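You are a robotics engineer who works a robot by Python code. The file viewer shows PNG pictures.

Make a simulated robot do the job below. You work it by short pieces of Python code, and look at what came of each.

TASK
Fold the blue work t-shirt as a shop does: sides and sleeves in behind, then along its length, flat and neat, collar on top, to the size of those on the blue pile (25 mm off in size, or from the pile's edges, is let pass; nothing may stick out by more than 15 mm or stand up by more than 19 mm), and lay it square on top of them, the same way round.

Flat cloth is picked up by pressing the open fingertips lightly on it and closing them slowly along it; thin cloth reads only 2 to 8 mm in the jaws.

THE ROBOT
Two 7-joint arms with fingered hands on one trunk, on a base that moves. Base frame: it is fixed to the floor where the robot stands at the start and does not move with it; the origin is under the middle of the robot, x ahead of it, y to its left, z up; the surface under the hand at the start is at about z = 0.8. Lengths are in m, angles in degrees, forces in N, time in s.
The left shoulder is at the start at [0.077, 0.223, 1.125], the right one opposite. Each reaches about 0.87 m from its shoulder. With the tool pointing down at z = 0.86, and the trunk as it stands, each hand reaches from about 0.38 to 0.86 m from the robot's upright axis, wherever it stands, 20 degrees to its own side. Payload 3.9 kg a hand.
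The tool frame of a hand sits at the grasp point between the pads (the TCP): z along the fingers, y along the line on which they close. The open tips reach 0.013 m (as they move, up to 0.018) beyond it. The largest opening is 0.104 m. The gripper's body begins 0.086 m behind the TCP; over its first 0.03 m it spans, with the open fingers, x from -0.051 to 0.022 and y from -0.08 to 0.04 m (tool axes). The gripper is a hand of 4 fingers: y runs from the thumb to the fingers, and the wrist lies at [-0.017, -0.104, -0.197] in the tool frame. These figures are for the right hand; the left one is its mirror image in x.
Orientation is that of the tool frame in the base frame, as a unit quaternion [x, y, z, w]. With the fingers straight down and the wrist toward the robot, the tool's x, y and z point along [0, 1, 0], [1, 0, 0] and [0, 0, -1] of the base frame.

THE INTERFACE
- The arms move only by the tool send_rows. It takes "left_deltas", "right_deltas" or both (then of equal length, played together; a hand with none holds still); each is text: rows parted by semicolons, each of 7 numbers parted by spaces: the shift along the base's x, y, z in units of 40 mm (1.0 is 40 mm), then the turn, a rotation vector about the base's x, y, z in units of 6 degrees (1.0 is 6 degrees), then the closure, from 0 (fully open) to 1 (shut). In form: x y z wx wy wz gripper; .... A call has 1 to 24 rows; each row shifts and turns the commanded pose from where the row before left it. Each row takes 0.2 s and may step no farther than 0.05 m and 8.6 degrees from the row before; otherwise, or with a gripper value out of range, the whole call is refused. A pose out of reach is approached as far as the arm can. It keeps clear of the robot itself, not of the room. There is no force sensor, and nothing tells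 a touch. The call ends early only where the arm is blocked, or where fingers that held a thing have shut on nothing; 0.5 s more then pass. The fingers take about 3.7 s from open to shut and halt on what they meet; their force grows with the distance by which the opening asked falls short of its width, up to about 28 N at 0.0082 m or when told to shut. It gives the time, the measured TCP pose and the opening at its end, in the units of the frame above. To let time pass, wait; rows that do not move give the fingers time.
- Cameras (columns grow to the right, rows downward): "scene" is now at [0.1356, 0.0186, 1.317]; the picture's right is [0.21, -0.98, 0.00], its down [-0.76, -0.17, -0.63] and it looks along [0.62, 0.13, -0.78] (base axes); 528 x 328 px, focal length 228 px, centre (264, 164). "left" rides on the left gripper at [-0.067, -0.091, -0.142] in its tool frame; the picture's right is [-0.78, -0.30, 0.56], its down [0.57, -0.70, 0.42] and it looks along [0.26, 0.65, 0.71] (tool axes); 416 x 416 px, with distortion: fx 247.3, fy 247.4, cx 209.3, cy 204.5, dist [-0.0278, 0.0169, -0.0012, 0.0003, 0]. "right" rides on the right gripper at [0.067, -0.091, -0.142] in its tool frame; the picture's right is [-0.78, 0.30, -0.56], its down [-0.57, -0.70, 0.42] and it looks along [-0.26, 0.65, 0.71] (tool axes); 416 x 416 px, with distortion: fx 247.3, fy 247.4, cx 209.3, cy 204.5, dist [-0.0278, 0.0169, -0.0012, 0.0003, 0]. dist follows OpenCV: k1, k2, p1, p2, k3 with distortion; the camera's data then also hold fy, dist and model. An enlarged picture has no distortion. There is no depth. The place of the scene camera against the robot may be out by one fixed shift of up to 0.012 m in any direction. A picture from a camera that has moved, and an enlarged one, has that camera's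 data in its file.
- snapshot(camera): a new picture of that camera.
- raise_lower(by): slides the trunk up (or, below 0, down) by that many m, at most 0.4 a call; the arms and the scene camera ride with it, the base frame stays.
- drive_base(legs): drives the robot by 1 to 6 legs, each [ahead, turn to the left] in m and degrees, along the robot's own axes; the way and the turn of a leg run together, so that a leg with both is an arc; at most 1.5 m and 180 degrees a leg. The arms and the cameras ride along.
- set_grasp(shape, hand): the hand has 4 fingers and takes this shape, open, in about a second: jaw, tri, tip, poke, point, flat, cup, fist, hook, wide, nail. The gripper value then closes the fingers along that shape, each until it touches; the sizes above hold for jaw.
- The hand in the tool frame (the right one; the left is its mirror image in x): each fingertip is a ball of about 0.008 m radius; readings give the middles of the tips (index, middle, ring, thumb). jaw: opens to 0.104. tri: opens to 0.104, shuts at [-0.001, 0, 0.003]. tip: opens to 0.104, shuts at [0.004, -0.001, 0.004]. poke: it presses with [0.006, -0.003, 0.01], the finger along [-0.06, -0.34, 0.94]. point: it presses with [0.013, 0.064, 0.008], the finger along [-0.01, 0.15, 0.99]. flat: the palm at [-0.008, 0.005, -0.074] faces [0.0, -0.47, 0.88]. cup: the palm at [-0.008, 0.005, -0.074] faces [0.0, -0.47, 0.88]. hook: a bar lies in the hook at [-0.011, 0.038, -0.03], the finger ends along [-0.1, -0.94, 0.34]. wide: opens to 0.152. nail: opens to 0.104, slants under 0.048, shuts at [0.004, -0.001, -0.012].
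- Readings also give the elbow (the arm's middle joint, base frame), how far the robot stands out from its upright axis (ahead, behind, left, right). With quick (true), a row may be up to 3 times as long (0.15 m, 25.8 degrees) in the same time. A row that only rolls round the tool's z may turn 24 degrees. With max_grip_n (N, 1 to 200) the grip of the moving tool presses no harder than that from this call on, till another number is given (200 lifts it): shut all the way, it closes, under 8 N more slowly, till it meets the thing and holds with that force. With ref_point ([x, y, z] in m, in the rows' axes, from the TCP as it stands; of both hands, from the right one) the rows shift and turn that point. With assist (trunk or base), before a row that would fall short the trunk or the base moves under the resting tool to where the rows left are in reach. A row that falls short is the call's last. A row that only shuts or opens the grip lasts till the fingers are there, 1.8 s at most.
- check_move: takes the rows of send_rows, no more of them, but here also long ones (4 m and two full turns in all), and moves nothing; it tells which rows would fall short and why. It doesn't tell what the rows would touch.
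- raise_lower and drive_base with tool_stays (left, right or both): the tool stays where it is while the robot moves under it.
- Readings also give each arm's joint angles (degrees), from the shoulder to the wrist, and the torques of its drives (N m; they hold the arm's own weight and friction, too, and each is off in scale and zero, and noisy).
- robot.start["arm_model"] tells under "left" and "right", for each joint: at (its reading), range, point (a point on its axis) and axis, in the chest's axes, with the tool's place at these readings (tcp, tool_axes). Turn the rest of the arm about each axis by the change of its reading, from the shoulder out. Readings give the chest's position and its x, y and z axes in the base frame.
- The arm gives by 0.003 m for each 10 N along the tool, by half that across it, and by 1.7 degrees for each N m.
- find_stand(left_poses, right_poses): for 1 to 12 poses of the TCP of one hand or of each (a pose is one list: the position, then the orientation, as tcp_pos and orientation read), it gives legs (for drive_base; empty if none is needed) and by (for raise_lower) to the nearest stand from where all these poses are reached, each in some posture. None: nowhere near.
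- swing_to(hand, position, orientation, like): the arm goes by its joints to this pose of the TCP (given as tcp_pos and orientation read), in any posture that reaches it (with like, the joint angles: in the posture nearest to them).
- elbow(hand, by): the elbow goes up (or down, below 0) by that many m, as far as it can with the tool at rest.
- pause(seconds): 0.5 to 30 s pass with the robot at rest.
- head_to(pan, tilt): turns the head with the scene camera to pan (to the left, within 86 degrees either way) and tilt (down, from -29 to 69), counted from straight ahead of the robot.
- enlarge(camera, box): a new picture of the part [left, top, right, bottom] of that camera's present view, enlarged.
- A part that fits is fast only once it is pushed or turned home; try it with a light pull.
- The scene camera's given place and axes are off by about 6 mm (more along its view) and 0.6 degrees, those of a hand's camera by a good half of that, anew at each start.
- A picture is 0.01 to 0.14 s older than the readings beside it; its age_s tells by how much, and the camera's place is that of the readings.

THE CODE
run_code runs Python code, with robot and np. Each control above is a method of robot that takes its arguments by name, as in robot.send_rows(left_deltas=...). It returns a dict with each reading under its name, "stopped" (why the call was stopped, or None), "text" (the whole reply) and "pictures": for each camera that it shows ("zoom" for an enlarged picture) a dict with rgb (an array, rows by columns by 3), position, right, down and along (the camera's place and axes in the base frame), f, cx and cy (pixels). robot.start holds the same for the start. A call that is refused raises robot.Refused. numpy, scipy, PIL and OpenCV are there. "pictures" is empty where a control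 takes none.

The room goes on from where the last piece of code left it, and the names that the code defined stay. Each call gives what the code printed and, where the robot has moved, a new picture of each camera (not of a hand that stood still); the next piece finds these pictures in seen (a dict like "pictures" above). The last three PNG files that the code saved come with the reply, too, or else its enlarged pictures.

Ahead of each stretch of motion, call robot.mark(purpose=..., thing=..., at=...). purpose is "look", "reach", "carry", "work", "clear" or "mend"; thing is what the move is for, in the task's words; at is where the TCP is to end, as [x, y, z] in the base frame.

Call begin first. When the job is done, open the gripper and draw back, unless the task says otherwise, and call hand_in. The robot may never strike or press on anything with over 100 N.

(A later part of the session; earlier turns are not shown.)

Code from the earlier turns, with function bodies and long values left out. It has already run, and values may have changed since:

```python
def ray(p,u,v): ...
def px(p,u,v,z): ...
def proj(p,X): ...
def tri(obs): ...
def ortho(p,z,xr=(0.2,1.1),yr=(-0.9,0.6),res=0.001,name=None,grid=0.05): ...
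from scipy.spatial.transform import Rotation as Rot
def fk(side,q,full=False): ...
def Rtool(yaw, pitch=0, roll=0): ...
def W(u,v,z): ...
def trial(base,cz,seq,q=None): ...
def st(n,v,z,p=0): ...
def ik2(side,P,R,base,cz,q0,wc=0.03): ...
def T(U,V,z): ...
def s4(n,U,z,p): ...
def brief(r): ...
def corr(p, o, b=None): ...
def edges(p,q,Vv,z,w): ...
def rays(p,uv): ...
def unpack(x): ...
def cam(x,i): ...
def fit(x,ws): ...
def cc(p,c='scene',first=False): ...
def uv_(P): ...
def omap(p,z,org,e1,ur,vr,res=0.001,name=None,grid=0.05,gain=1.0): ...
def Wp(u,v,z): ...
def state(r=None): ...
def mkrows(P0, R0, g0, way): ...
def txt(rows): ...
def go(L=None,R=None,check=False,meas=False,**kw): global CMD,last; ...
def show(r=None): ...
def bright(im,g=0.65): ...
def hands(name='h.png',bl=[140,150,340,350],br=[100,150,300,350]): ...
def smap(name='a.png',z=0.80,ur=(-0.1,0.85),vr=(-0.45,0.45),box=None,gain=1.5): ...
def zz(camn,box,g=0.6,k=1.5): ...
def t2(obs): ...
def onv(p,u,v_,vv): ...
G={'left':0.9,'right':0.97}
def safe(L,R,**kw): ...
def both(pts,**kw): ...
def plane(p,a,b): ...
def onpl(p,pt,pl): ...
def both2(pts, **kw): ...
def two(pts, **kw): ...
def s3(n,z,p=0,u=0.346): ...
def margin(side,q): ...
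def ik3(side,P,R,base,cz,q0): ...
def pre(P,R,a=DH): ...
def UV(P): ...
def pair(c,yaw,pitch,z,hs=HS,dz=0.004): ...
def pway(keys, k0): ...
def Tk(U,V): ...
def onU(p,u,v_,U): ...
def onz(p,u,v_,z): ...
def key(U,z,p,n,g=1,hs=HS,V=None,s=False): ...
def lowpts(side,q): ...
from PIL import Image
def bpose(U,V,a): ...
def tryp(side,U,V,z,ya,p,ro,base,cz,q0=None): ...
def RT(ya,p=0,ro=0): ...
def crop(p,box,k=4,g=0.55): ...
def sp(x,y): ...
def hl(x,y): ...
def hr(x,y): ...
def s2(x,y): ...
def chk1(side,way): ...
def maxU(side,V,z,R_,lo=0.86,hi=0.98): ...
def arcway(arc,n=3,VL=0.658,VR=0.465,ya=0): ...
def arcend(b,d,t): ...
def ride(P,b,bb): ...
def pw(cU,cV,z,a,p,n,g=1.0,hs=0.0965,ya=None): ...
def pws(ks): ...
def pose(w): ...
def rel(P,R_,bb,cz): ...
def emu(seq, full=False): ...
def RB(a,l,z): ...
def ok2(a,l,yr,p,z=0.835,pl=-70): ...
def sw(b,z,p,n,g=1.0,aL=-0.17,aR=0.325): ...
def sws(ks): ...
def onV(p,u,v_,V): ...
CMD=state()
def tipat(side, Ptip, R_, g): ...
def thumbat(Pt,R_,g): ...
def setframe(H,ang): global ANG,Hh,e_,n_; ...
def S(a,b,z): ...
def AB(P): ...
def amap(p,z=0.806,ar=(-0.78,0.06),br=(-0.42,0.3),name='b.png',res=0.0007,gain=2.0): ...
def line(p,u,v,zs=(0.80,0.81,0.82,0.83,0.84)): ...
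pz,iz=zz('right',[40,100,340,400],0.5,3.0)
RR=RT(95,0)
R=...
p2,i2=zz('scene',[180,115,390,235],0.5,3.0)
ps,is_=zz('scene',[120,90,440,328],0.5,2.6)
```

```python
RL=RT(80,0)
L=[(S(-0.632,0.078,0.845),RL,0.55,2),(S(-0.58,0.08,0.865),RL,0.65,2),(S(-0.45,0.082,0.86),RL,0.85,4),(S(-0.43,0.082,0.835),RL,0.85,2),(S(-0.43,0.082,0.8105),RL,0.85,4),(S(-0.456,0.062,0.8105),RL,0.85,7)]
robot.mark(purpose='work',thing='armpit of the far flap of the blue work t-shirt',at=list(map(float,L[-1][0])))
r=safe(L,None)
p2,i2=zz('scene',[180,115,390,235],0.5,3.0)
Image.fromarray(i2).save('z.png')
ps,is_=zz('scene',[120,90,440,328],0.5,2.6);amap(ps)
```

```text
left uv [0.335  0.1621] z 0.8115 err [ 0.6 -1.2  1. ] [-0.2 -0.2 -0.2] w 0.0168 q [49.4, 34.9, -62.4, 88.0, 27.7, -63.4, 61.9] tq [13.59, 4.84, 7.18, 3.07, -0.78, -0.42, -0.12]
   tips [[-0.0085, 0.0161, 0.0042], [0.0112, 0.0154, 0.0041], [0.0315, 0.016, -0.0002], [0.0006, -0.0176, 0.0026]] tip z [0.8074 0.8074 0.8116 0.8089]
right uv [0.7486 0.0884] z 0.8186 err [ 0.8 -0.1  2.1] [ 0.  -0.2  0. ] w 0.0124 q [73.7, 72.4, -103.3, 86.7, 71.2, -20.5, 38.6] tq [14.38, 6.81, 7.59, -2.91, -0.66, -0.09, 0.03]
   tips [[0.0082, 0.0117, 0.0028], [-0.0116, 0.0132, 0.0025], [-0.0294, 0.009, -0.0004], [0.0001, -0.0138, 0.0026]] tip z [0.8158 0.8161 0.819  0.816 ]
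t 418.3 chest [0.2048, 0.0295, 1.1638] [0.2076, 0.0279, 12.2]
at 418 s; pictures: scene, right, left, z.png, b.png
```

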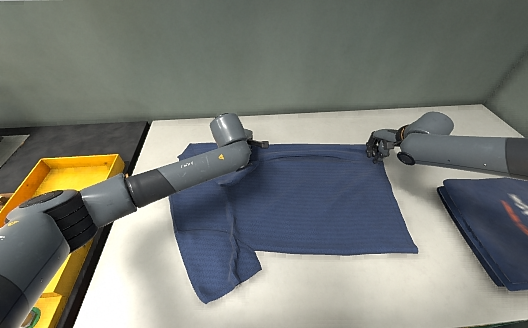

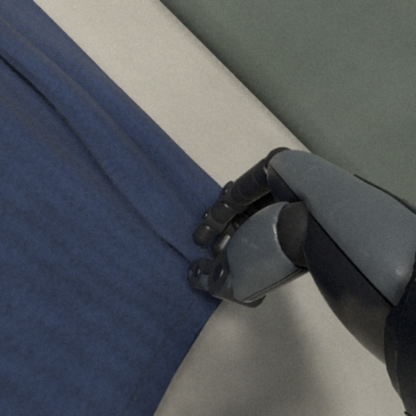

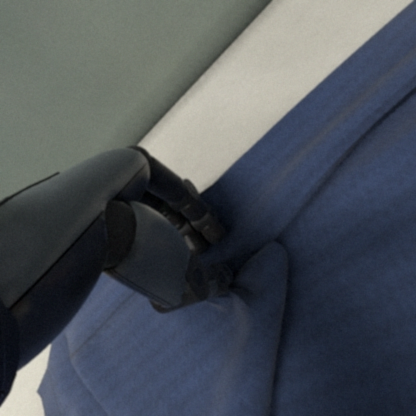

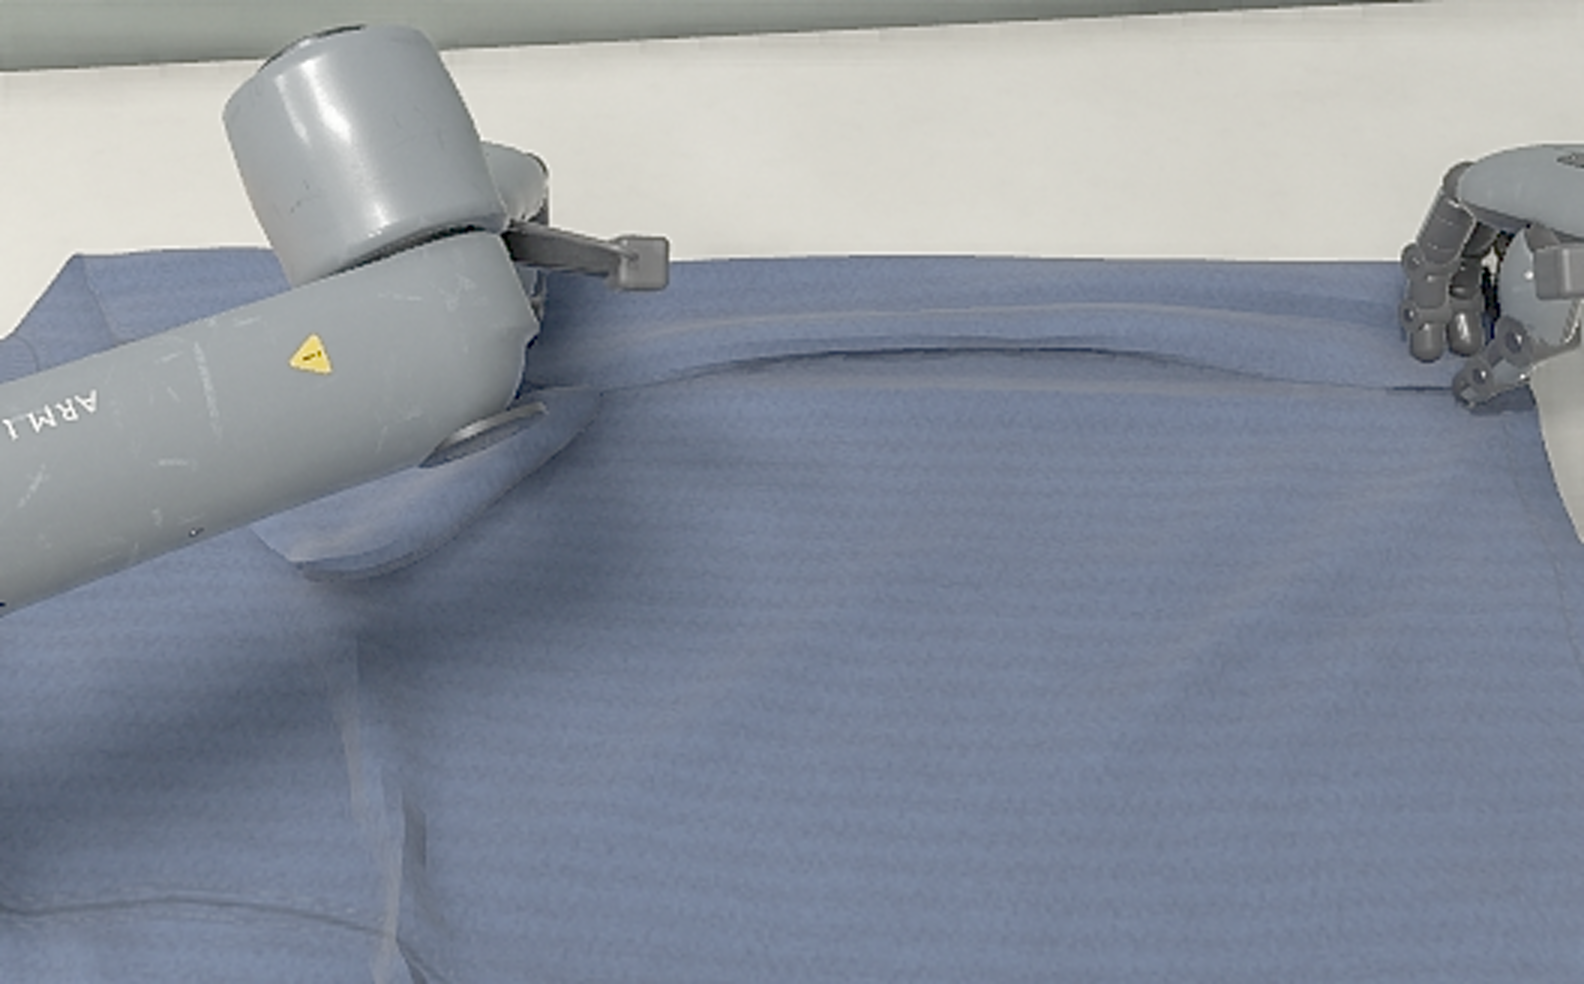

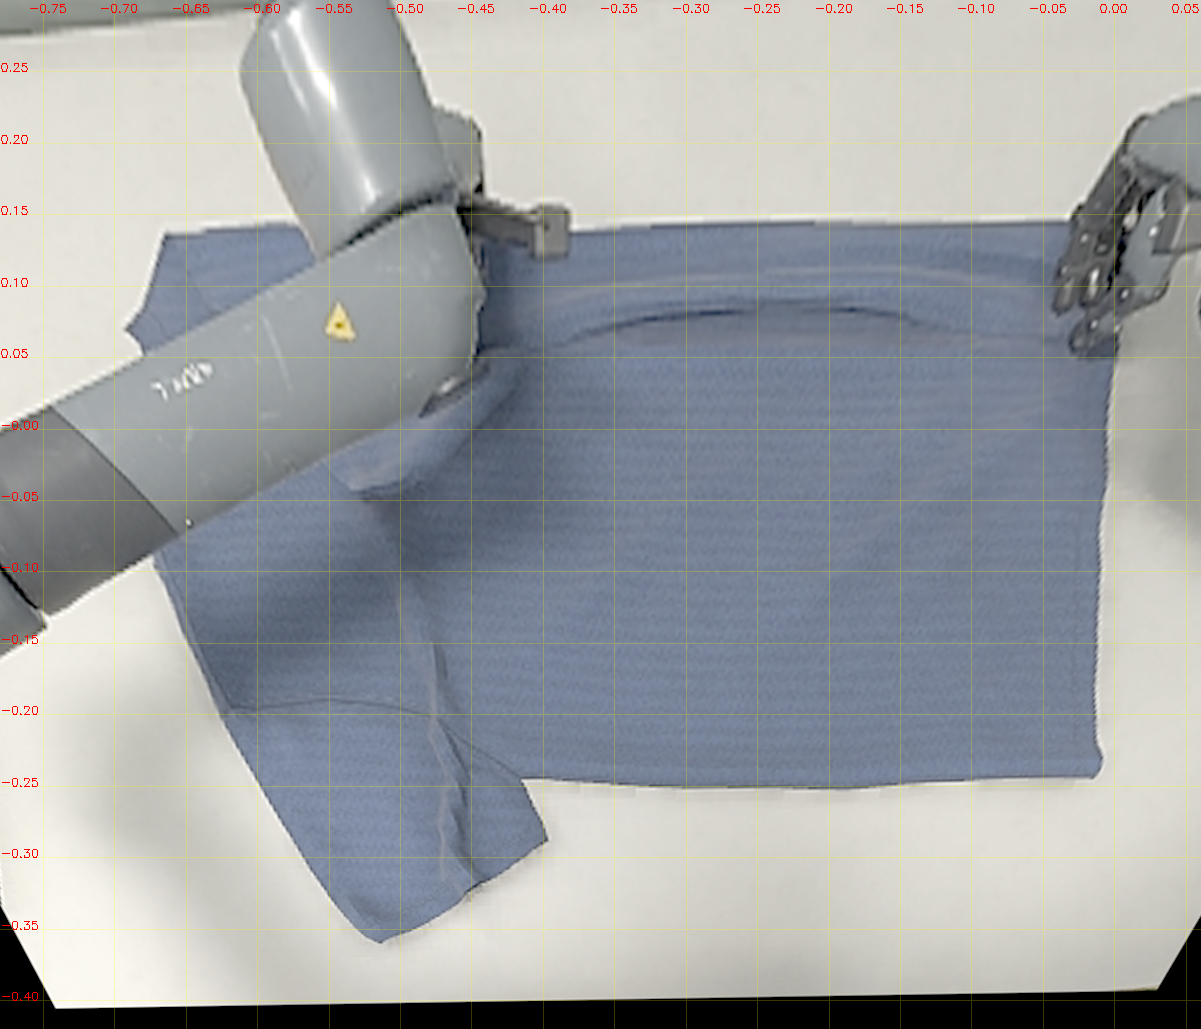

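```python
L=[(S(-0.467,0.056,0.8105),RL,0.85,4)]
r=safe(L,None)
p2,i2=zz('scene',[240,125,390,205],0.5,3.0)
Image.fromarray(i2).save('z.png')
a,b=hands('h.png',bl=[216,20,416,280],br=[0,20,200,280])
```

```text
left uv [0.3228 0.1588] z 0.8115 err [ 0.8 -1.   1. ] [-0.3 -0.2 -0.1] w 0.0144 q [48.1, 37.0, -61.7, 90.3, 27.7, -63.5, 61.6] tq [14.46, 4.92, 7.16, 2.83, -0.94, -0.35, -0.13]
   tips [[-0.0081, 0.014, 0.0044], [0.0103, 0.0152, 0.0045], [0.0315, 0.016, -0.0002], [-0.0005, -0.0163, 0.0029]] tip z [0.8072 0.807  0.8116 0.8086]
right uv [0.7484 0.0885] z 0.8186 err [0.8 0.1 2.1] [ 0.  -0.2  0. ] w 0.0124 q [73.7, 72.4, -103.3, 86.7, 71.2, -20.5, 38.6] tq [14.46, 6.77, 7.32, -2.92, -0.65, -0.08, 0.03]
   tips [[0.0082, 0.0117, 0.0028], [-0.0116, 0.0132, 0.0025], [-0.0294, 0.009, -0.0004], [0.0001, -0.0138, 0.0026]] tip z [0.8158 0.8161 0.819  0.816 ]
t 419.6 chest [0.2048, 0.0295, 1.1638] [0.2075, 0.0278, 12.2]
at 420 s; pictures: scene, left, z.png, h.png
```

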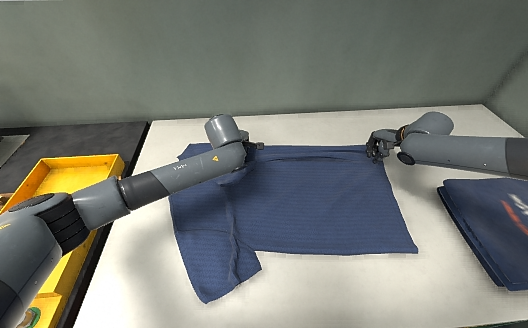

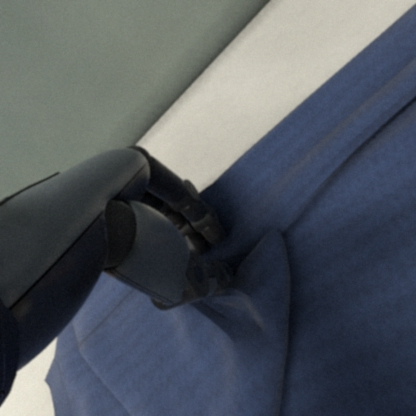

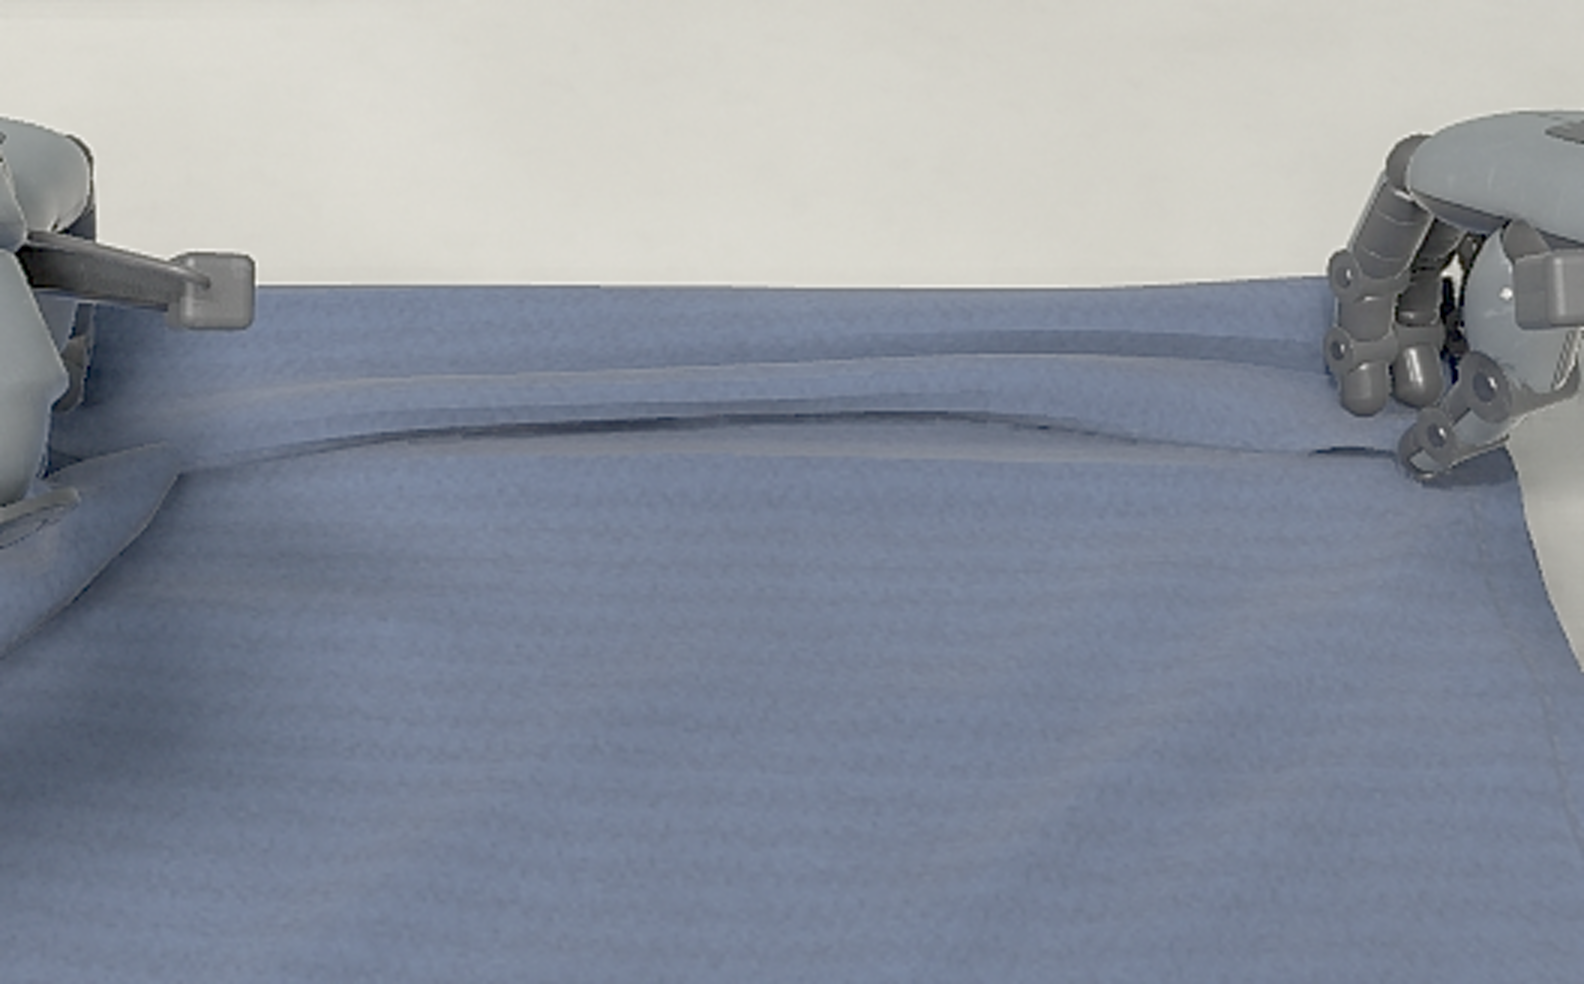

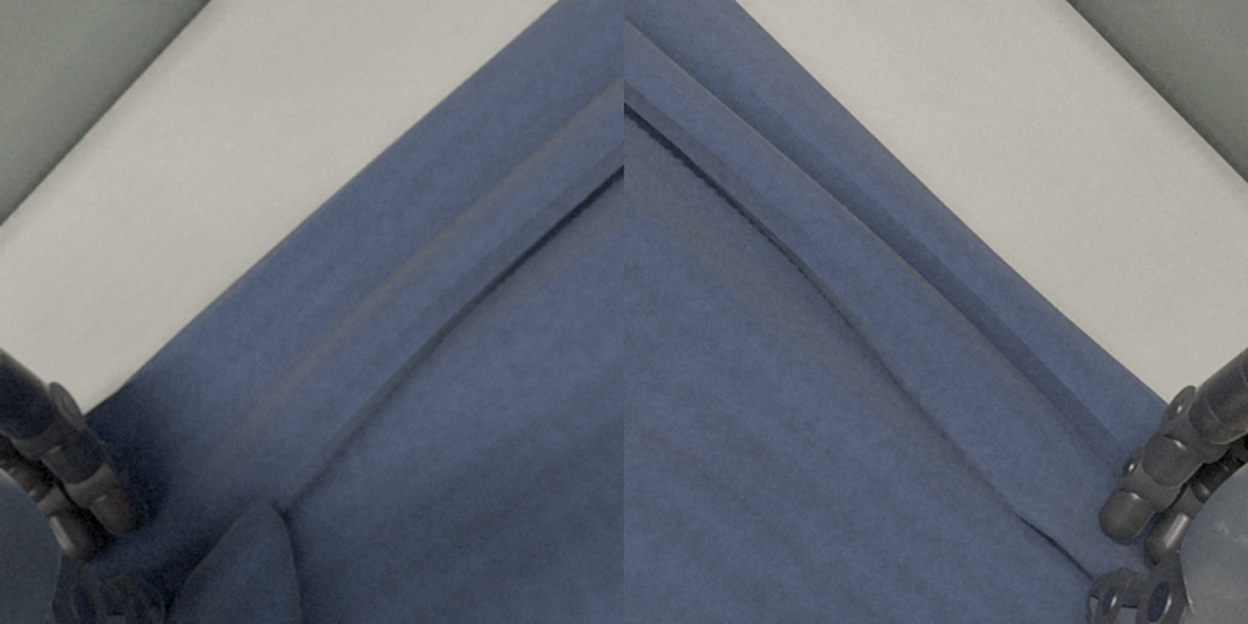

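```python
def chk(L=None,R=None):
    a={}
    if L: a['left_deltas']=txt(mkrows(*CMD['left'],G['left'],L))
    if R: a['right_deltas']=txt(mkrows(*CMD['right'],G['right'],R))
    print(robot.check_move(**a)['text'][:600])
L=[(S(-0.47,0.05,0.88),RT(80),0.5,1),(S(-0.56,-0.23,0.86),RT(80),0.5,3),(S(-0.56,-0.23,0.811),RT(80),0.3,1),(S(-0.59,-0.23,0.811),RT(80),0.3,1),(S(-0.52,-0.29,0.85),RT(90),0.3,1),(S(-0.475,-0.315,0.811),RT(95),0.5,1),(S(-0.475,-0.2,0.9),RT(90),1,2),(S(-0.475,0.04,0.83),RT(85,-25),1,3)]
chk(L,None)
R=[(S(-0.035,0.07,0.88),RT(95),0.5,1),(S(-0.04,-0.225,0.86),RT(90),0.5,3),(S(-0.04,-0.225,0.815),RT(90),0.5,1),(S(-0.04,-0.14,0.88),RT(90,-10),1,1),(S(-0.04,-0.05,0.83),RT(90,-25),1,1)]
chk(None,R)
```

```text
left hand would fall short: row 4, 7, 8, 9, 10 (row 4: the arm would meet the robot's body; short by 0.018 m and 0.0 degrees; another posture of the arm reaches the last pose; with assist the robot looks for a place from which the rows are in reach)
left fingertips at the last pose, as now bent (base frame): [[0.826, 0.236, 0.819], [0.822, 0.255, 0.819], [0.82, 0.275, 0.823], [0.797, 0.239, 0.833]]
every row is in reach
right fingertips at the last pose, as now bent (base frame): [[0.821, -0.193, 0.822], [0.828, -0.211, 0.822], [0.831, -0.23, 0.826], [0.801, -0.208, 0.833]]
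at 420 s; pictures: scene
```

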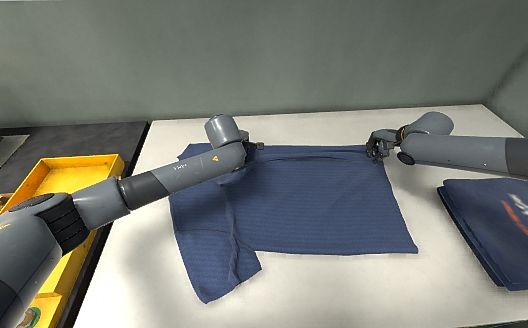

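```python
for d in (0.10,0.13,0.16):
    b=bpose(0.034-d*np.cos(np.radians(85.2)),0.207-d*np.sin(np.radians(85.2)),85.2)
    Ls=[(S(-0.47,-0.07,0.88),RT(80)),(S(-0.56,-0.23,0.86),RT(80)),(S(-0.56,-0.23,0.811),RT(80)),(S(-0.59,-0.23,0.811),RT(80)),(S(-0.52,-0.29,0.85),RT(90)),(S(-0.475,-0.315,0.811),RT(95)),(S(-0.475,-0.2,0.9),RT(90)),(S(-0.475,-0.05,0.87),RT(88,-15)),(S(-0.475,0.06,0.83),RT(85,-25))]
    Rs=[(S(-0.035,-0.05,0.88),RT(95)),(S(-0.04,-0.225,0.86),RT(90))]+[(S(-0.04,-0.225,0.815),RT(90))]*4+[(S(-0.04,-0.16,0.88),RT(90)),(S(-0.04,-0.09,0.86),RT(90,-15)),(S(-0.04,-0.03,0.83),RT(90,-25))]
    print(d,emu([(b,1.164,l,r_) for l,r_ in zip(Ls,Rs)]))
```

```text
0.1 left hand would fall short: row 9 (row 9: the arm is stretched; short by 0.028 m and 3.0 degrees; no clear posture reaches the last pose from here; it does with the base 
0.13 left hand would fall short: row 9 (row 9: the arm is stretched; short by 0.053 m and 4.0 degrees; no clear posture reaches the last pose from here; it does with the base 
0.16 left hand would fall short: row 9 (row 9: the arm is stretched; short by 0.075 m and 6.0 degrees; no clear posture reaches the last pose from here; it does with the base 
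right hand would fall short: row 9 (row 9: the arm is stretched; short by 0.01 m and 2.0 degrees; no clear posture reaches the last pose from here; it does with the base
at 420 s; pictures: scene
```

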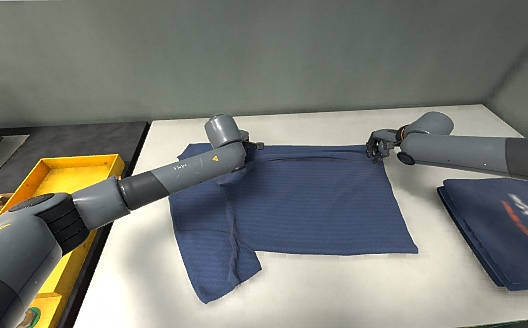

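```python
for d in (0.07,0.09):
    b=bpose(0.034-d*np.cos(np.radians(85.2)),0.207-d*np.sin(np.radians(85.2)),85.2)
    Ls=[(S(-0.47,-0.07,0.88),RT(80)),(S(-0.56,-0.23,0.86),RT(80)),(S(-0.56,-0.23,0.811),RT(80)),(S(-0.59,-0.23,0.811),RT(80)),(S(-0.52,-0.29,0.85),RT(90)),(S(-0.475,-0.325,0.811),RT(95)),(S(-0.475,-0.2,0.9),RT(90)),(S(-0.475,-0.05,0.87),RT(88,-15)),(S(-0.475,0.05,0.83),RT(85,-20))]
    print(d,emu([(b,1.164,l,None) for l in Ls]))
```

```text
0.07 every row is in reach
0.09 every row is in reach
at 420 s; pictures: scene
```

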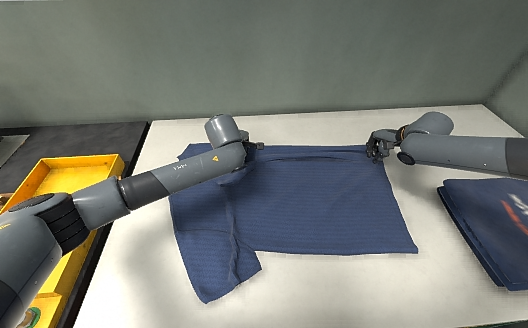

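```python
def RA(R_,deg):
    # lean the hand's top toward +b by deg (about the shirt's long axis)
    ax=S(1,0,0)-S(0,0,0);return Rot.from_rotvec(-np.radians(deg)*ax).as_matrix()@R_
print((RA(RT(175),30)@np.array([0,0,-1.])), S(0,1,0)-S(0,0,0))
for d in (0.0,0.03,0.06):
  for ye,le in ((5,20),(15,30)):
    b=bpose(0.034-d*np.cos(np.radians(85.2)),0.207-d*np.sin(np.radians(85.2)),85.2)
    Ls=[(S(-0.47,0.0,0.88),RT(70)),(S(-0.55,-0.15,0.87),RT(50)),(S(-0.56,-0.24,0.811),RT(35)),(S(-0.59,-0.24,0.811),RT(35)),(S(-0.53,-0.29,0.85),RT(25)),(S(-0.505,-0.325,0.811),RT(21)),(S(-0.49,-0.25,0.89),RT(18)),(S(-0.49,-0.12,0.93),RA(RT(12),10)),(S(-0.49,0.02,0.84),RA(RT(ye),le))]
    Rs=[(S(-0.035,0.0,0.88),RT(110)),(S(-0.05,-0.15,0.87),RT(150))]+[(S(-0.06,-0.228,0.815),RT(172))]*4+[(S(-0.08,-0.2,0.86),RT(172)),(S(-0.08,-0.13,0.88),RA(RT(172),20)),(S(-0.08,-0.05,0.835),RA(RT(172),40))]
    print(d,ye,le,emu([(b,1.164,l,r_) for l,r_ in zip(Ls,Rs)]))
```

```text
[0.4894 0.1022 0.866 ] [0.9789 0.2045 0.    ]
0.0 5 20 left hand would fall short: row 5, 6, 7, 8 (row 5: joint 3, 4 at its end (1 is at the shoulder); short by 0.05 m and 6.0 degrees; another posture of the arm reaches the l
right hand would fall short: row 9 (row 9: the arm is stretched; short by 0.01 m and 2.0 degrees; the last pose is in reach with the trunk moved by -0.05 m; with assist t
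0.0 15 30 left hand would fall short: row 5, 6, 7, 8 (row 5: joint 3, 4 at its end (1 is at the shoulder); short by 0.05 m and 6.0 degrees; another posture of the arm reaches the l
right hand would fall short: row 9 (row 9: the arm is stretched; short by 0.01 m and 2.0 degrees; the last pose is in reach with the trunk moved by -0.05 m; with assist t
0.03 5 20 left hand would fall short: row 5, 7 (row 5: joint 3, 4 at its end (1 is at the shoulder); short by 0.023 m and 3.0 degrees; another posture of the arm reaches the last p
right hand would fall short: row 9 (row 9: the arm is stretched; short by 0.027 m and 6.0 degrees; no clear posture reaches the last pose from here; it does with the base
0.03 15 30 left hand would fall short: row 5, 7, 9 (row 5: joint 3, 4 at its end (1 is at the shoulder); short by 0.023 m and 3.0 degrees; the last pose is in reach with the trunk m
right hand would fall short: row 9 (row 9: the arm is stretched; short by 0.027 m and 6.0 degrees; no clear posture reaches the last pose from here; it does with the base
0.06 5 20 left hand would fall short: row 9 (row 9: the arm is stretched; short by 0.023 m and 2.0 degrees; no clear posture reaches the last pose from here; it does with the base 
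right hand would fall short: row 9 (row 9: the arm is stretched; short by 0.043 m and 9.0 degrees; no clear posture reaches the last pose from here; it does with the base
0.06 15 30 left hand would fall short: row 9 (row 9: the arm is stretched; short by 0.035 m and 4.0 degrees; no clear posture reaches the last pose from here; it does with the base 
right hand would fall short: row 9 (row 9: the arm is stretched; short by 0.043 m and 9.0 degrees; no clear posture reaches the last pose from here; it does with the base
at 420 s; pictures: scene
```

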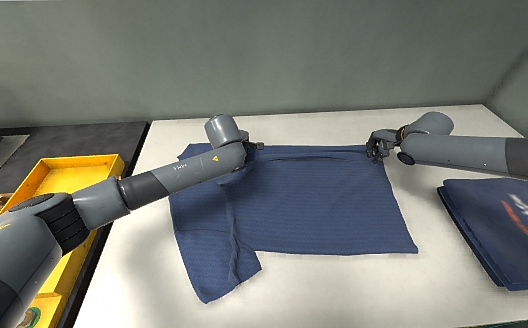

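```python
robot.mark(purpose='clear',thing='far flap of the blue work t-shirt',at=list(map(float,S(-0.47,0.04,0.88))))
L=[(S(-0.463,0.056,0.825),RT(80),0.8,2),(S(-0.47,0.04,0.885),RT(70),0.6,3)]
R=[(S(-0.036,0.075,0.83),RT(95),0.8,2),(S(-0.04,0.05,0.885),RT(112),0.6,3)]
r=safe(L,R)
robot.mark(purpose='reach',thing='near sleeve and near hem corner of the blue work t-shirt',at=list(map(float,S(-0.548,-0.24,0.811))))
r=robot.drive_base(legs=[[-0.06,0]]);last=r;CMD=state();print(r['stopped'])
L=[(S(-0.548,-0.24,0.855),RT(35),0.55,9)]
R=[(S(-0.057,-0.228,0.855),RT(172),0.45,9)]
r=safe(L,R)
ps,is_=zz('scene',[120,80,440,318],0.5,2.6);amap(ps)
a,b=hands('h.png',bl=[100,100,400,400],br=[20,100,320,400])
```

```text
left uv [0.3144 0.1434] z 0.8845 err [-0.4  0.8 -0.5] [ 0.2 -0.2  0.2] w 0.0412 q [50.9, 45.2, -57.6, 102.1, 38.1, -66.4, 51.6] tq [15.76, 4.29, 9.2, 3.66, -1.09, 0.51, 0.04]
   tips [[-0.0079, 0.0291, 0.0046], [0.011, 0.029, 0.0037], [0.0317, 0.0289, 0.0011], [0.0001, -0.0302, 0.0027]] tip z [0.88   0.8809 0.8836 0.8817]
right uv [0.7391 0.0642] z 0.8849 err [ 0.3 -1.  -0.1] [-0.3 -0.  -0.1] w 0.0408 q [78.3, 81.1, -96.1, 92.9, 102.6, -29.0, -4.3] tq [16.6, 6.49, 10.57, -2.76, -0.78, 0.58, 0.12]
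   tips [[0.0096, 0.0273, 0.0046], [-0.0104, 0.0293, 0.0036], [-0.0319, 0.0278, 0.0003], [0.0002, -0.0292, 0.0027]] tip z [0.8802 0.8813 0.8846 0.8823]
t 421.1 chest [0.2057, 0.0298, 1.1639] [0.2075, 0.0278, 12.2]
None
left uv [ 0.1809 -0.116 ] z 0.8563 err [-1.5 -0.4  1.3] [-0.1 -0.1 -0. ] w 0.046 q [24.5, 86.9, -52.5, 142.6, 51.2, -38.6, 22.7] tq [8.82, 7.21, 7.16, 3.08, -0.79, 0.64, 0.03]
   tips [[-0.0103, 0.0312, 0.0045], [0.0112, 0.0311, 0.0045], [0.0323, 0.031, -0.0002], [0.0001, -0.031, 0.0027]] tip z [0.8519 0.8518 0.8565 0.8535]
right uv [ 0.6631 -0.2056] z 0.8562 err [-1.7  0.2  1.2] [ 0.2 -0.1  0.1] w 0.0568 q [59.3, 101.1, -79.7, 113.7, 136.6, -53.0, -84.2] tq [10.57, 8.25, 9.42, -1.82, -0.23, -0.01, 0.15]
   tips [[0.0102, 0.0363, 0.004], [-0.0106, 0.0366, 0.0036], [-0.0329, 0.037, 0.0004], [-0.0003, -0.0371, 0.003]] tip z [0.8523 0.8528 0.856  0.8531]
t 425.2 chest [0.146, 0.017, 1.164] [0.1454, 0.0151, 12.1]
at 425 s; pictures: scene, right, left, b.png, h.png
```

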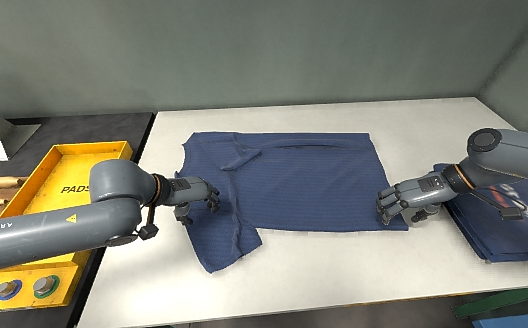

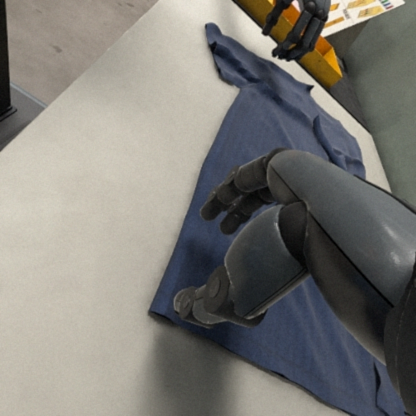

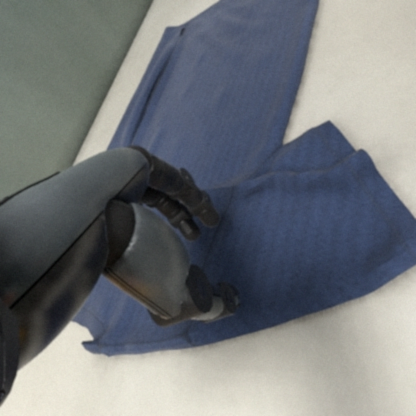

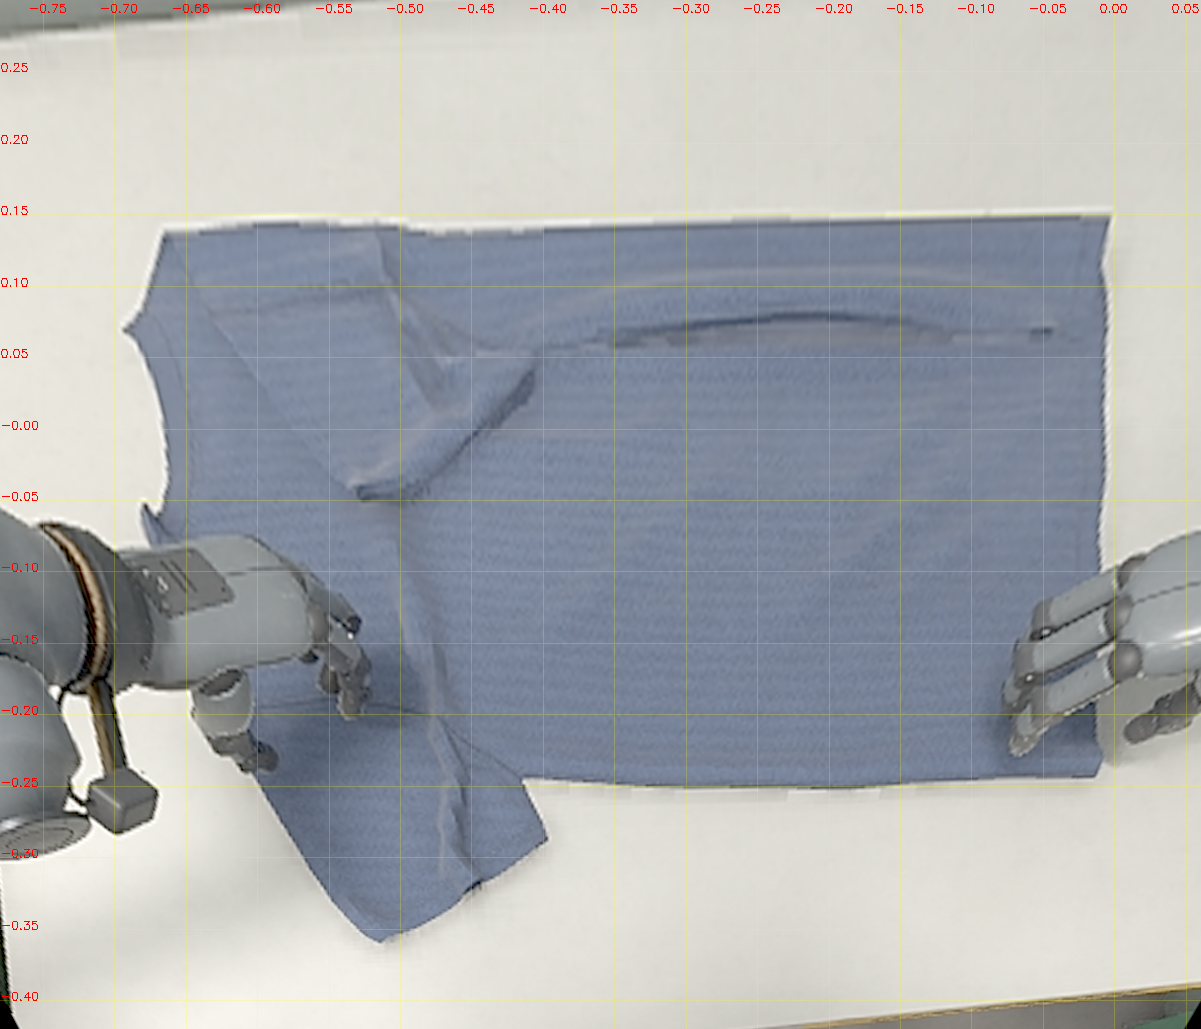

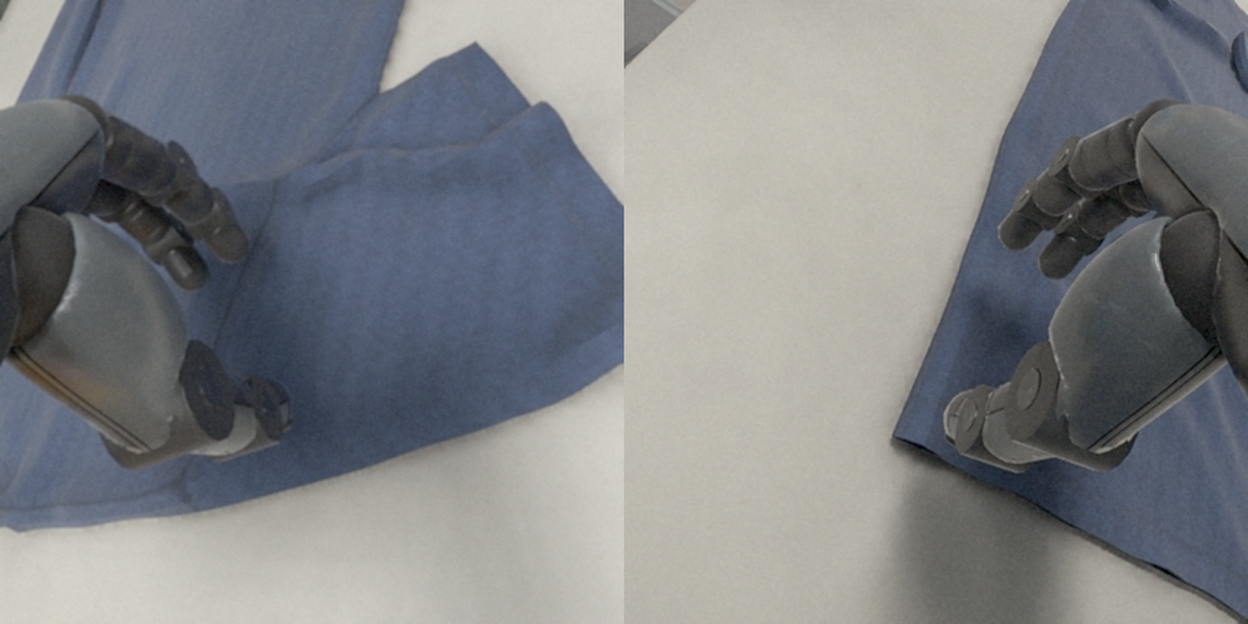

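```python
A_=cc(a,'left');B_=cc(b,'right')
def oz(p,u,v,z=0.803):
    o,d=ray(p,u,v);return AB((o+d*(z-o[2])/d[2])[None])[0]
print('hem corner',oz(B_,(894-624)/1.5,441/1.5),'side',oz(B_,(945-624)/1.5,305/1.5),oz(B_,(1000-624)/1.5,145/1.5),'hem',oz(B_,(1100-624)/1.5,545/1.5))
print('armpit',oz(A_,383/1.5,92/1.5,0.797),'underarm',oz(A_,475/1.5,43/1.5,0.797),'shoulder tip',oz(A_,188/1.5,508/1.5,0.797),oz(A_,550/1.5,403/1.5,0.797))
print(oz(B_,(894-624)/1.5,441/1.5,0.81))
```

```text
hem corner [-0.0149 -0.2345  0.803 ] side [-0.0746 -0.2367  0.803 ] [-0.1805 -0.2435  0.803 ] hem [-0.0129 -0.1286  0.803 ]
armpit [-0.4096 -0.2408  0.797 ] underarm [-0.3872 -0.2825  0.797 ] shoulder tip [-0.6254 -0.1944  0.797 ] [-0.5486 -0.3241  0.797 ]
[-0.0132 -0.2368  0.81  ]
at 425 s; pictures: none, as the robot has not moved
```

```python
RL=RT(35);RR=RT(174)
L=[(S(-0.548,-0.24,0.825),RL,0.55,2),(S(-0.548,-0.24,0.809),RL,0.55,3),(S(-0.578,-0.237,0.809),RL,0.55,7)]
R=[(S(-0.063,-0.223,0.83),RR,0.45,2),(S(-0.063,-0.223,0.8145),RR,0.45,3),(S(-0.063,-0.223,0.8145),RR,0.45,7)]
robot.mark(purpose='work',thing='blue work t-shirt, smoothing the near side',at=list(map(float,L[-1][0])))
r=safe(L,R)
ps,is_=zz('scene',[120,80,440,318],0.5,2.6);amap(ps)
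a,b=hands('h.png',bl=[116,50,416,350],br=[20,100,320,400])
```

```text
left uv [ 0.1531 -0.1068] z 0.8116 err [-1.1 -1.2  2.6] [-0.2 -0.2 -0.2] w 0.0464 q [20.3, 86.6, -55.2, 136.9, 49.1, -31.8, 17.9] tq [6.93, 7.73, 6.17, 2.33, -0.68, 0.15, 0.02]
   tips [[-0.0103, 0.0312, 0.0045], [0.0112, 0.0311, 0.0045], [0.0323, 0.031, -0.0002], [0.0001, -0.031, 0.0027]] tip z [0.8072 0.8072 0.8119 0.8088]
right uv [ 0.6587 -0.1989] z 0.8162 err [-1.   0.1  1.7] [ 0.4 -0.1  0. ] w 0.0568 q [61.1, 95.2, -86.0, 109.5, 136.1, -50.1, -88.0] tq [9.79, 7.42, 8.1, -1.47, -0.31, -0.04, 0.1]
   tips [[0.0102, 0.0363, 0.004], [-0.0108, 0.0377, 0.0042], [-0.0329, 0.037, 0.0004], [-0.0003, -0.0371, 0.003]] tip z [0.8124 0.8122 0.8161 0.813 ]
t 428.1 chest [0.1458, 0.0169, 1.1636] [0.1453, 0.0151, 12.1]
at 429 s; pictures: scene, right, left, b.png, h.png
```

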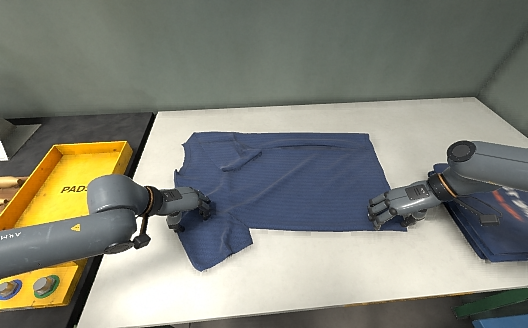

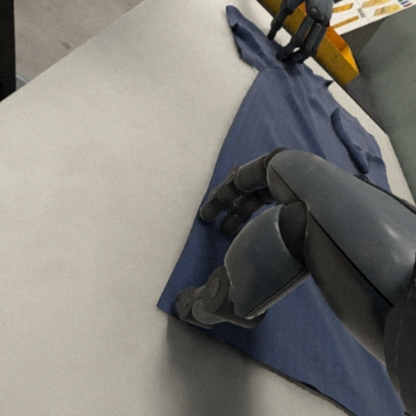

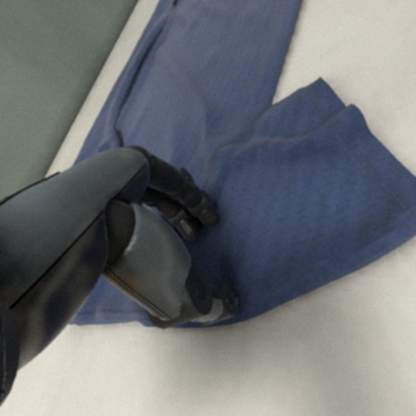

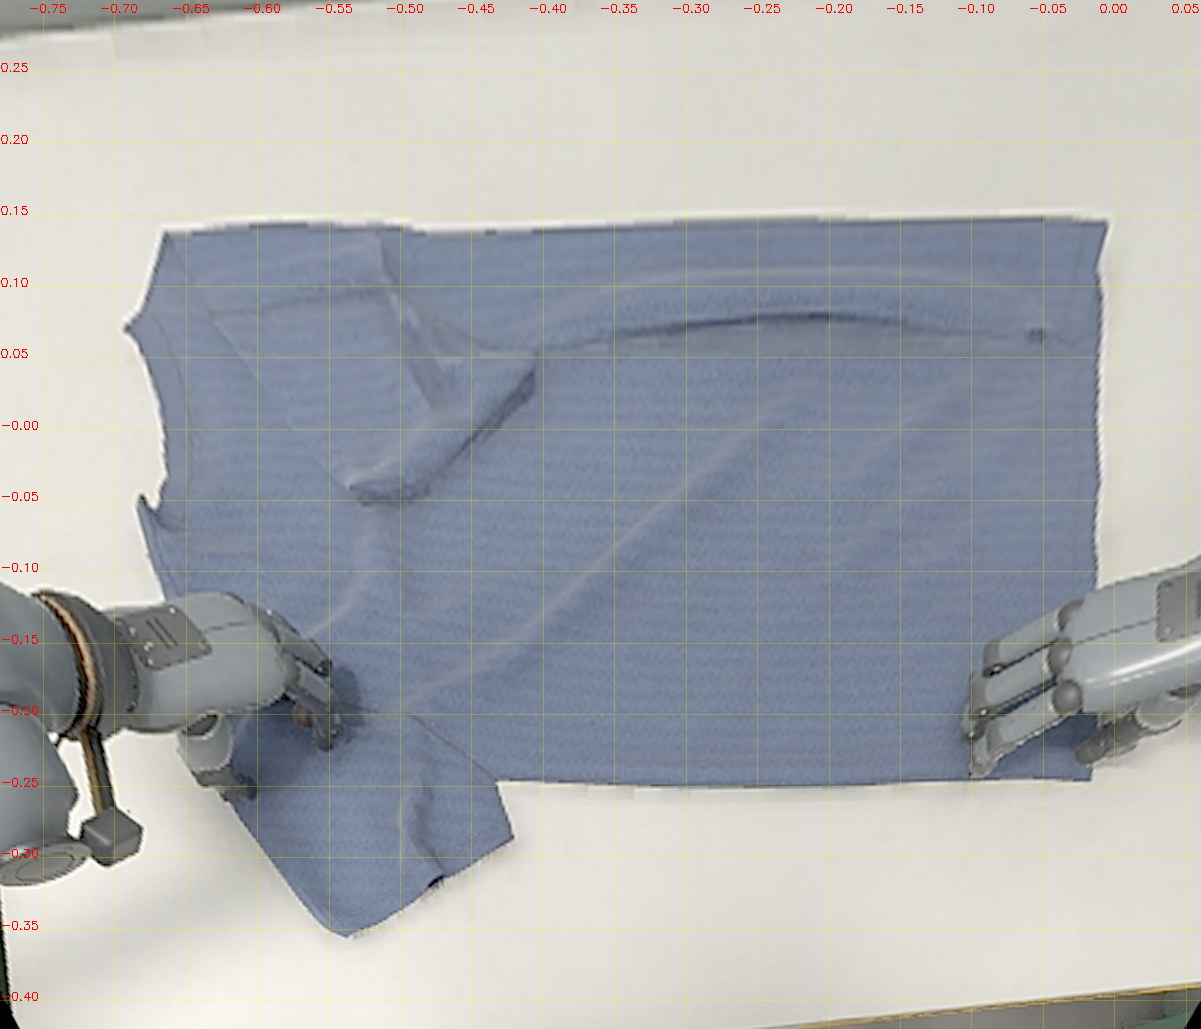

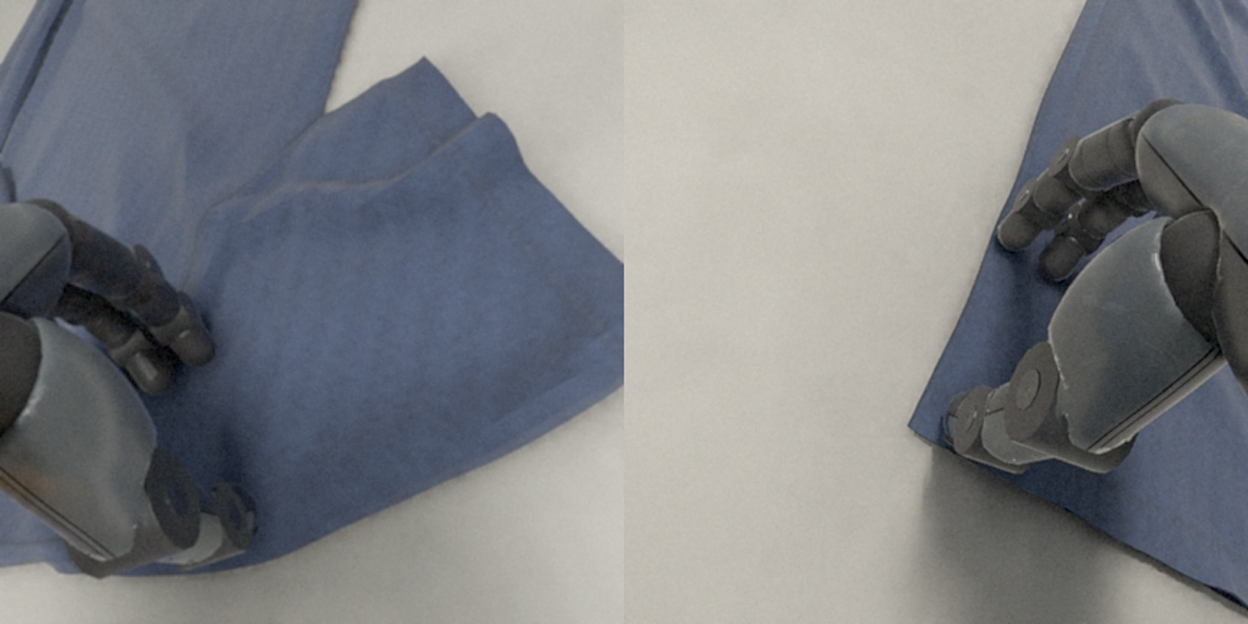

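```python
RL=RT(24)
L=[(S(-0.574,-0.238,0.835),RT(33),0.5,2),(S(-0.535,-0.275,0.852),RT(28),0.45,2),(S(-0.489,-0.306,0.842),RL,0.42,3),(S(-0.489,-0.306,0.822),RL,0.42,2),(S(-0.489,-0.306,0.8098),RL,0.42,3)]
robot.mark(purpose='reach',thing='near cuff of the blue work t-shirt',at=list(map(float,L[-1][0])))
r=safe(L,None)
a,b=hands('h.png',bl=[116,100,416,400],br=[20,100,320,400])
```

```text
left uv [ 0.2254 -0.1929] z 0.815 err [-1.5 -0.9  5.2] [-0.2 -0.4 -0.1] w 0.0604 q [-18.7, 12.2, -24.4, 141.6, 26.3, -88.7, -31.9] tq [1.68, 0.26, 0.38, 4.72, -0.25, 0.01, 0.04]
   tips [[-0.0105, 0.0374, 0.0041], [0.0106, 0.0368, 0.0043], [0.0333, 0.0377, 0.0005], [0.0001, -0.0387, 0.0032]] tip z [0.8112 0.811  0.8149 0.8115]
right uv [ 0.6584 -0.1998] z 0.8164 err [-2.   0.   1.9] [ 0.3 -0.2  0. ] w 0.0348 q [61.1, 95.2, -86.1, 109.6, 136.0, -50.0, -88.0] tq [9.42, 6.87, 8.12, -1.51, -0.27, -0.09, 0.09]
   tips [[0.0096, 0.0228, 0.0042], [-0.0115, 0.0253, 0.0048], [-0.0308, 0.0175, -0.0001], [0.0002, -0.0273, 0.0031]] tip z [0.8122 0.8117 0.8167 0.8132]
t 432.2 chest [0.1455, 0.0167, 1.1642] [0.1453, 0.0151, 12.1]
at 432 s; pictures: scene, right, left, h.png
```

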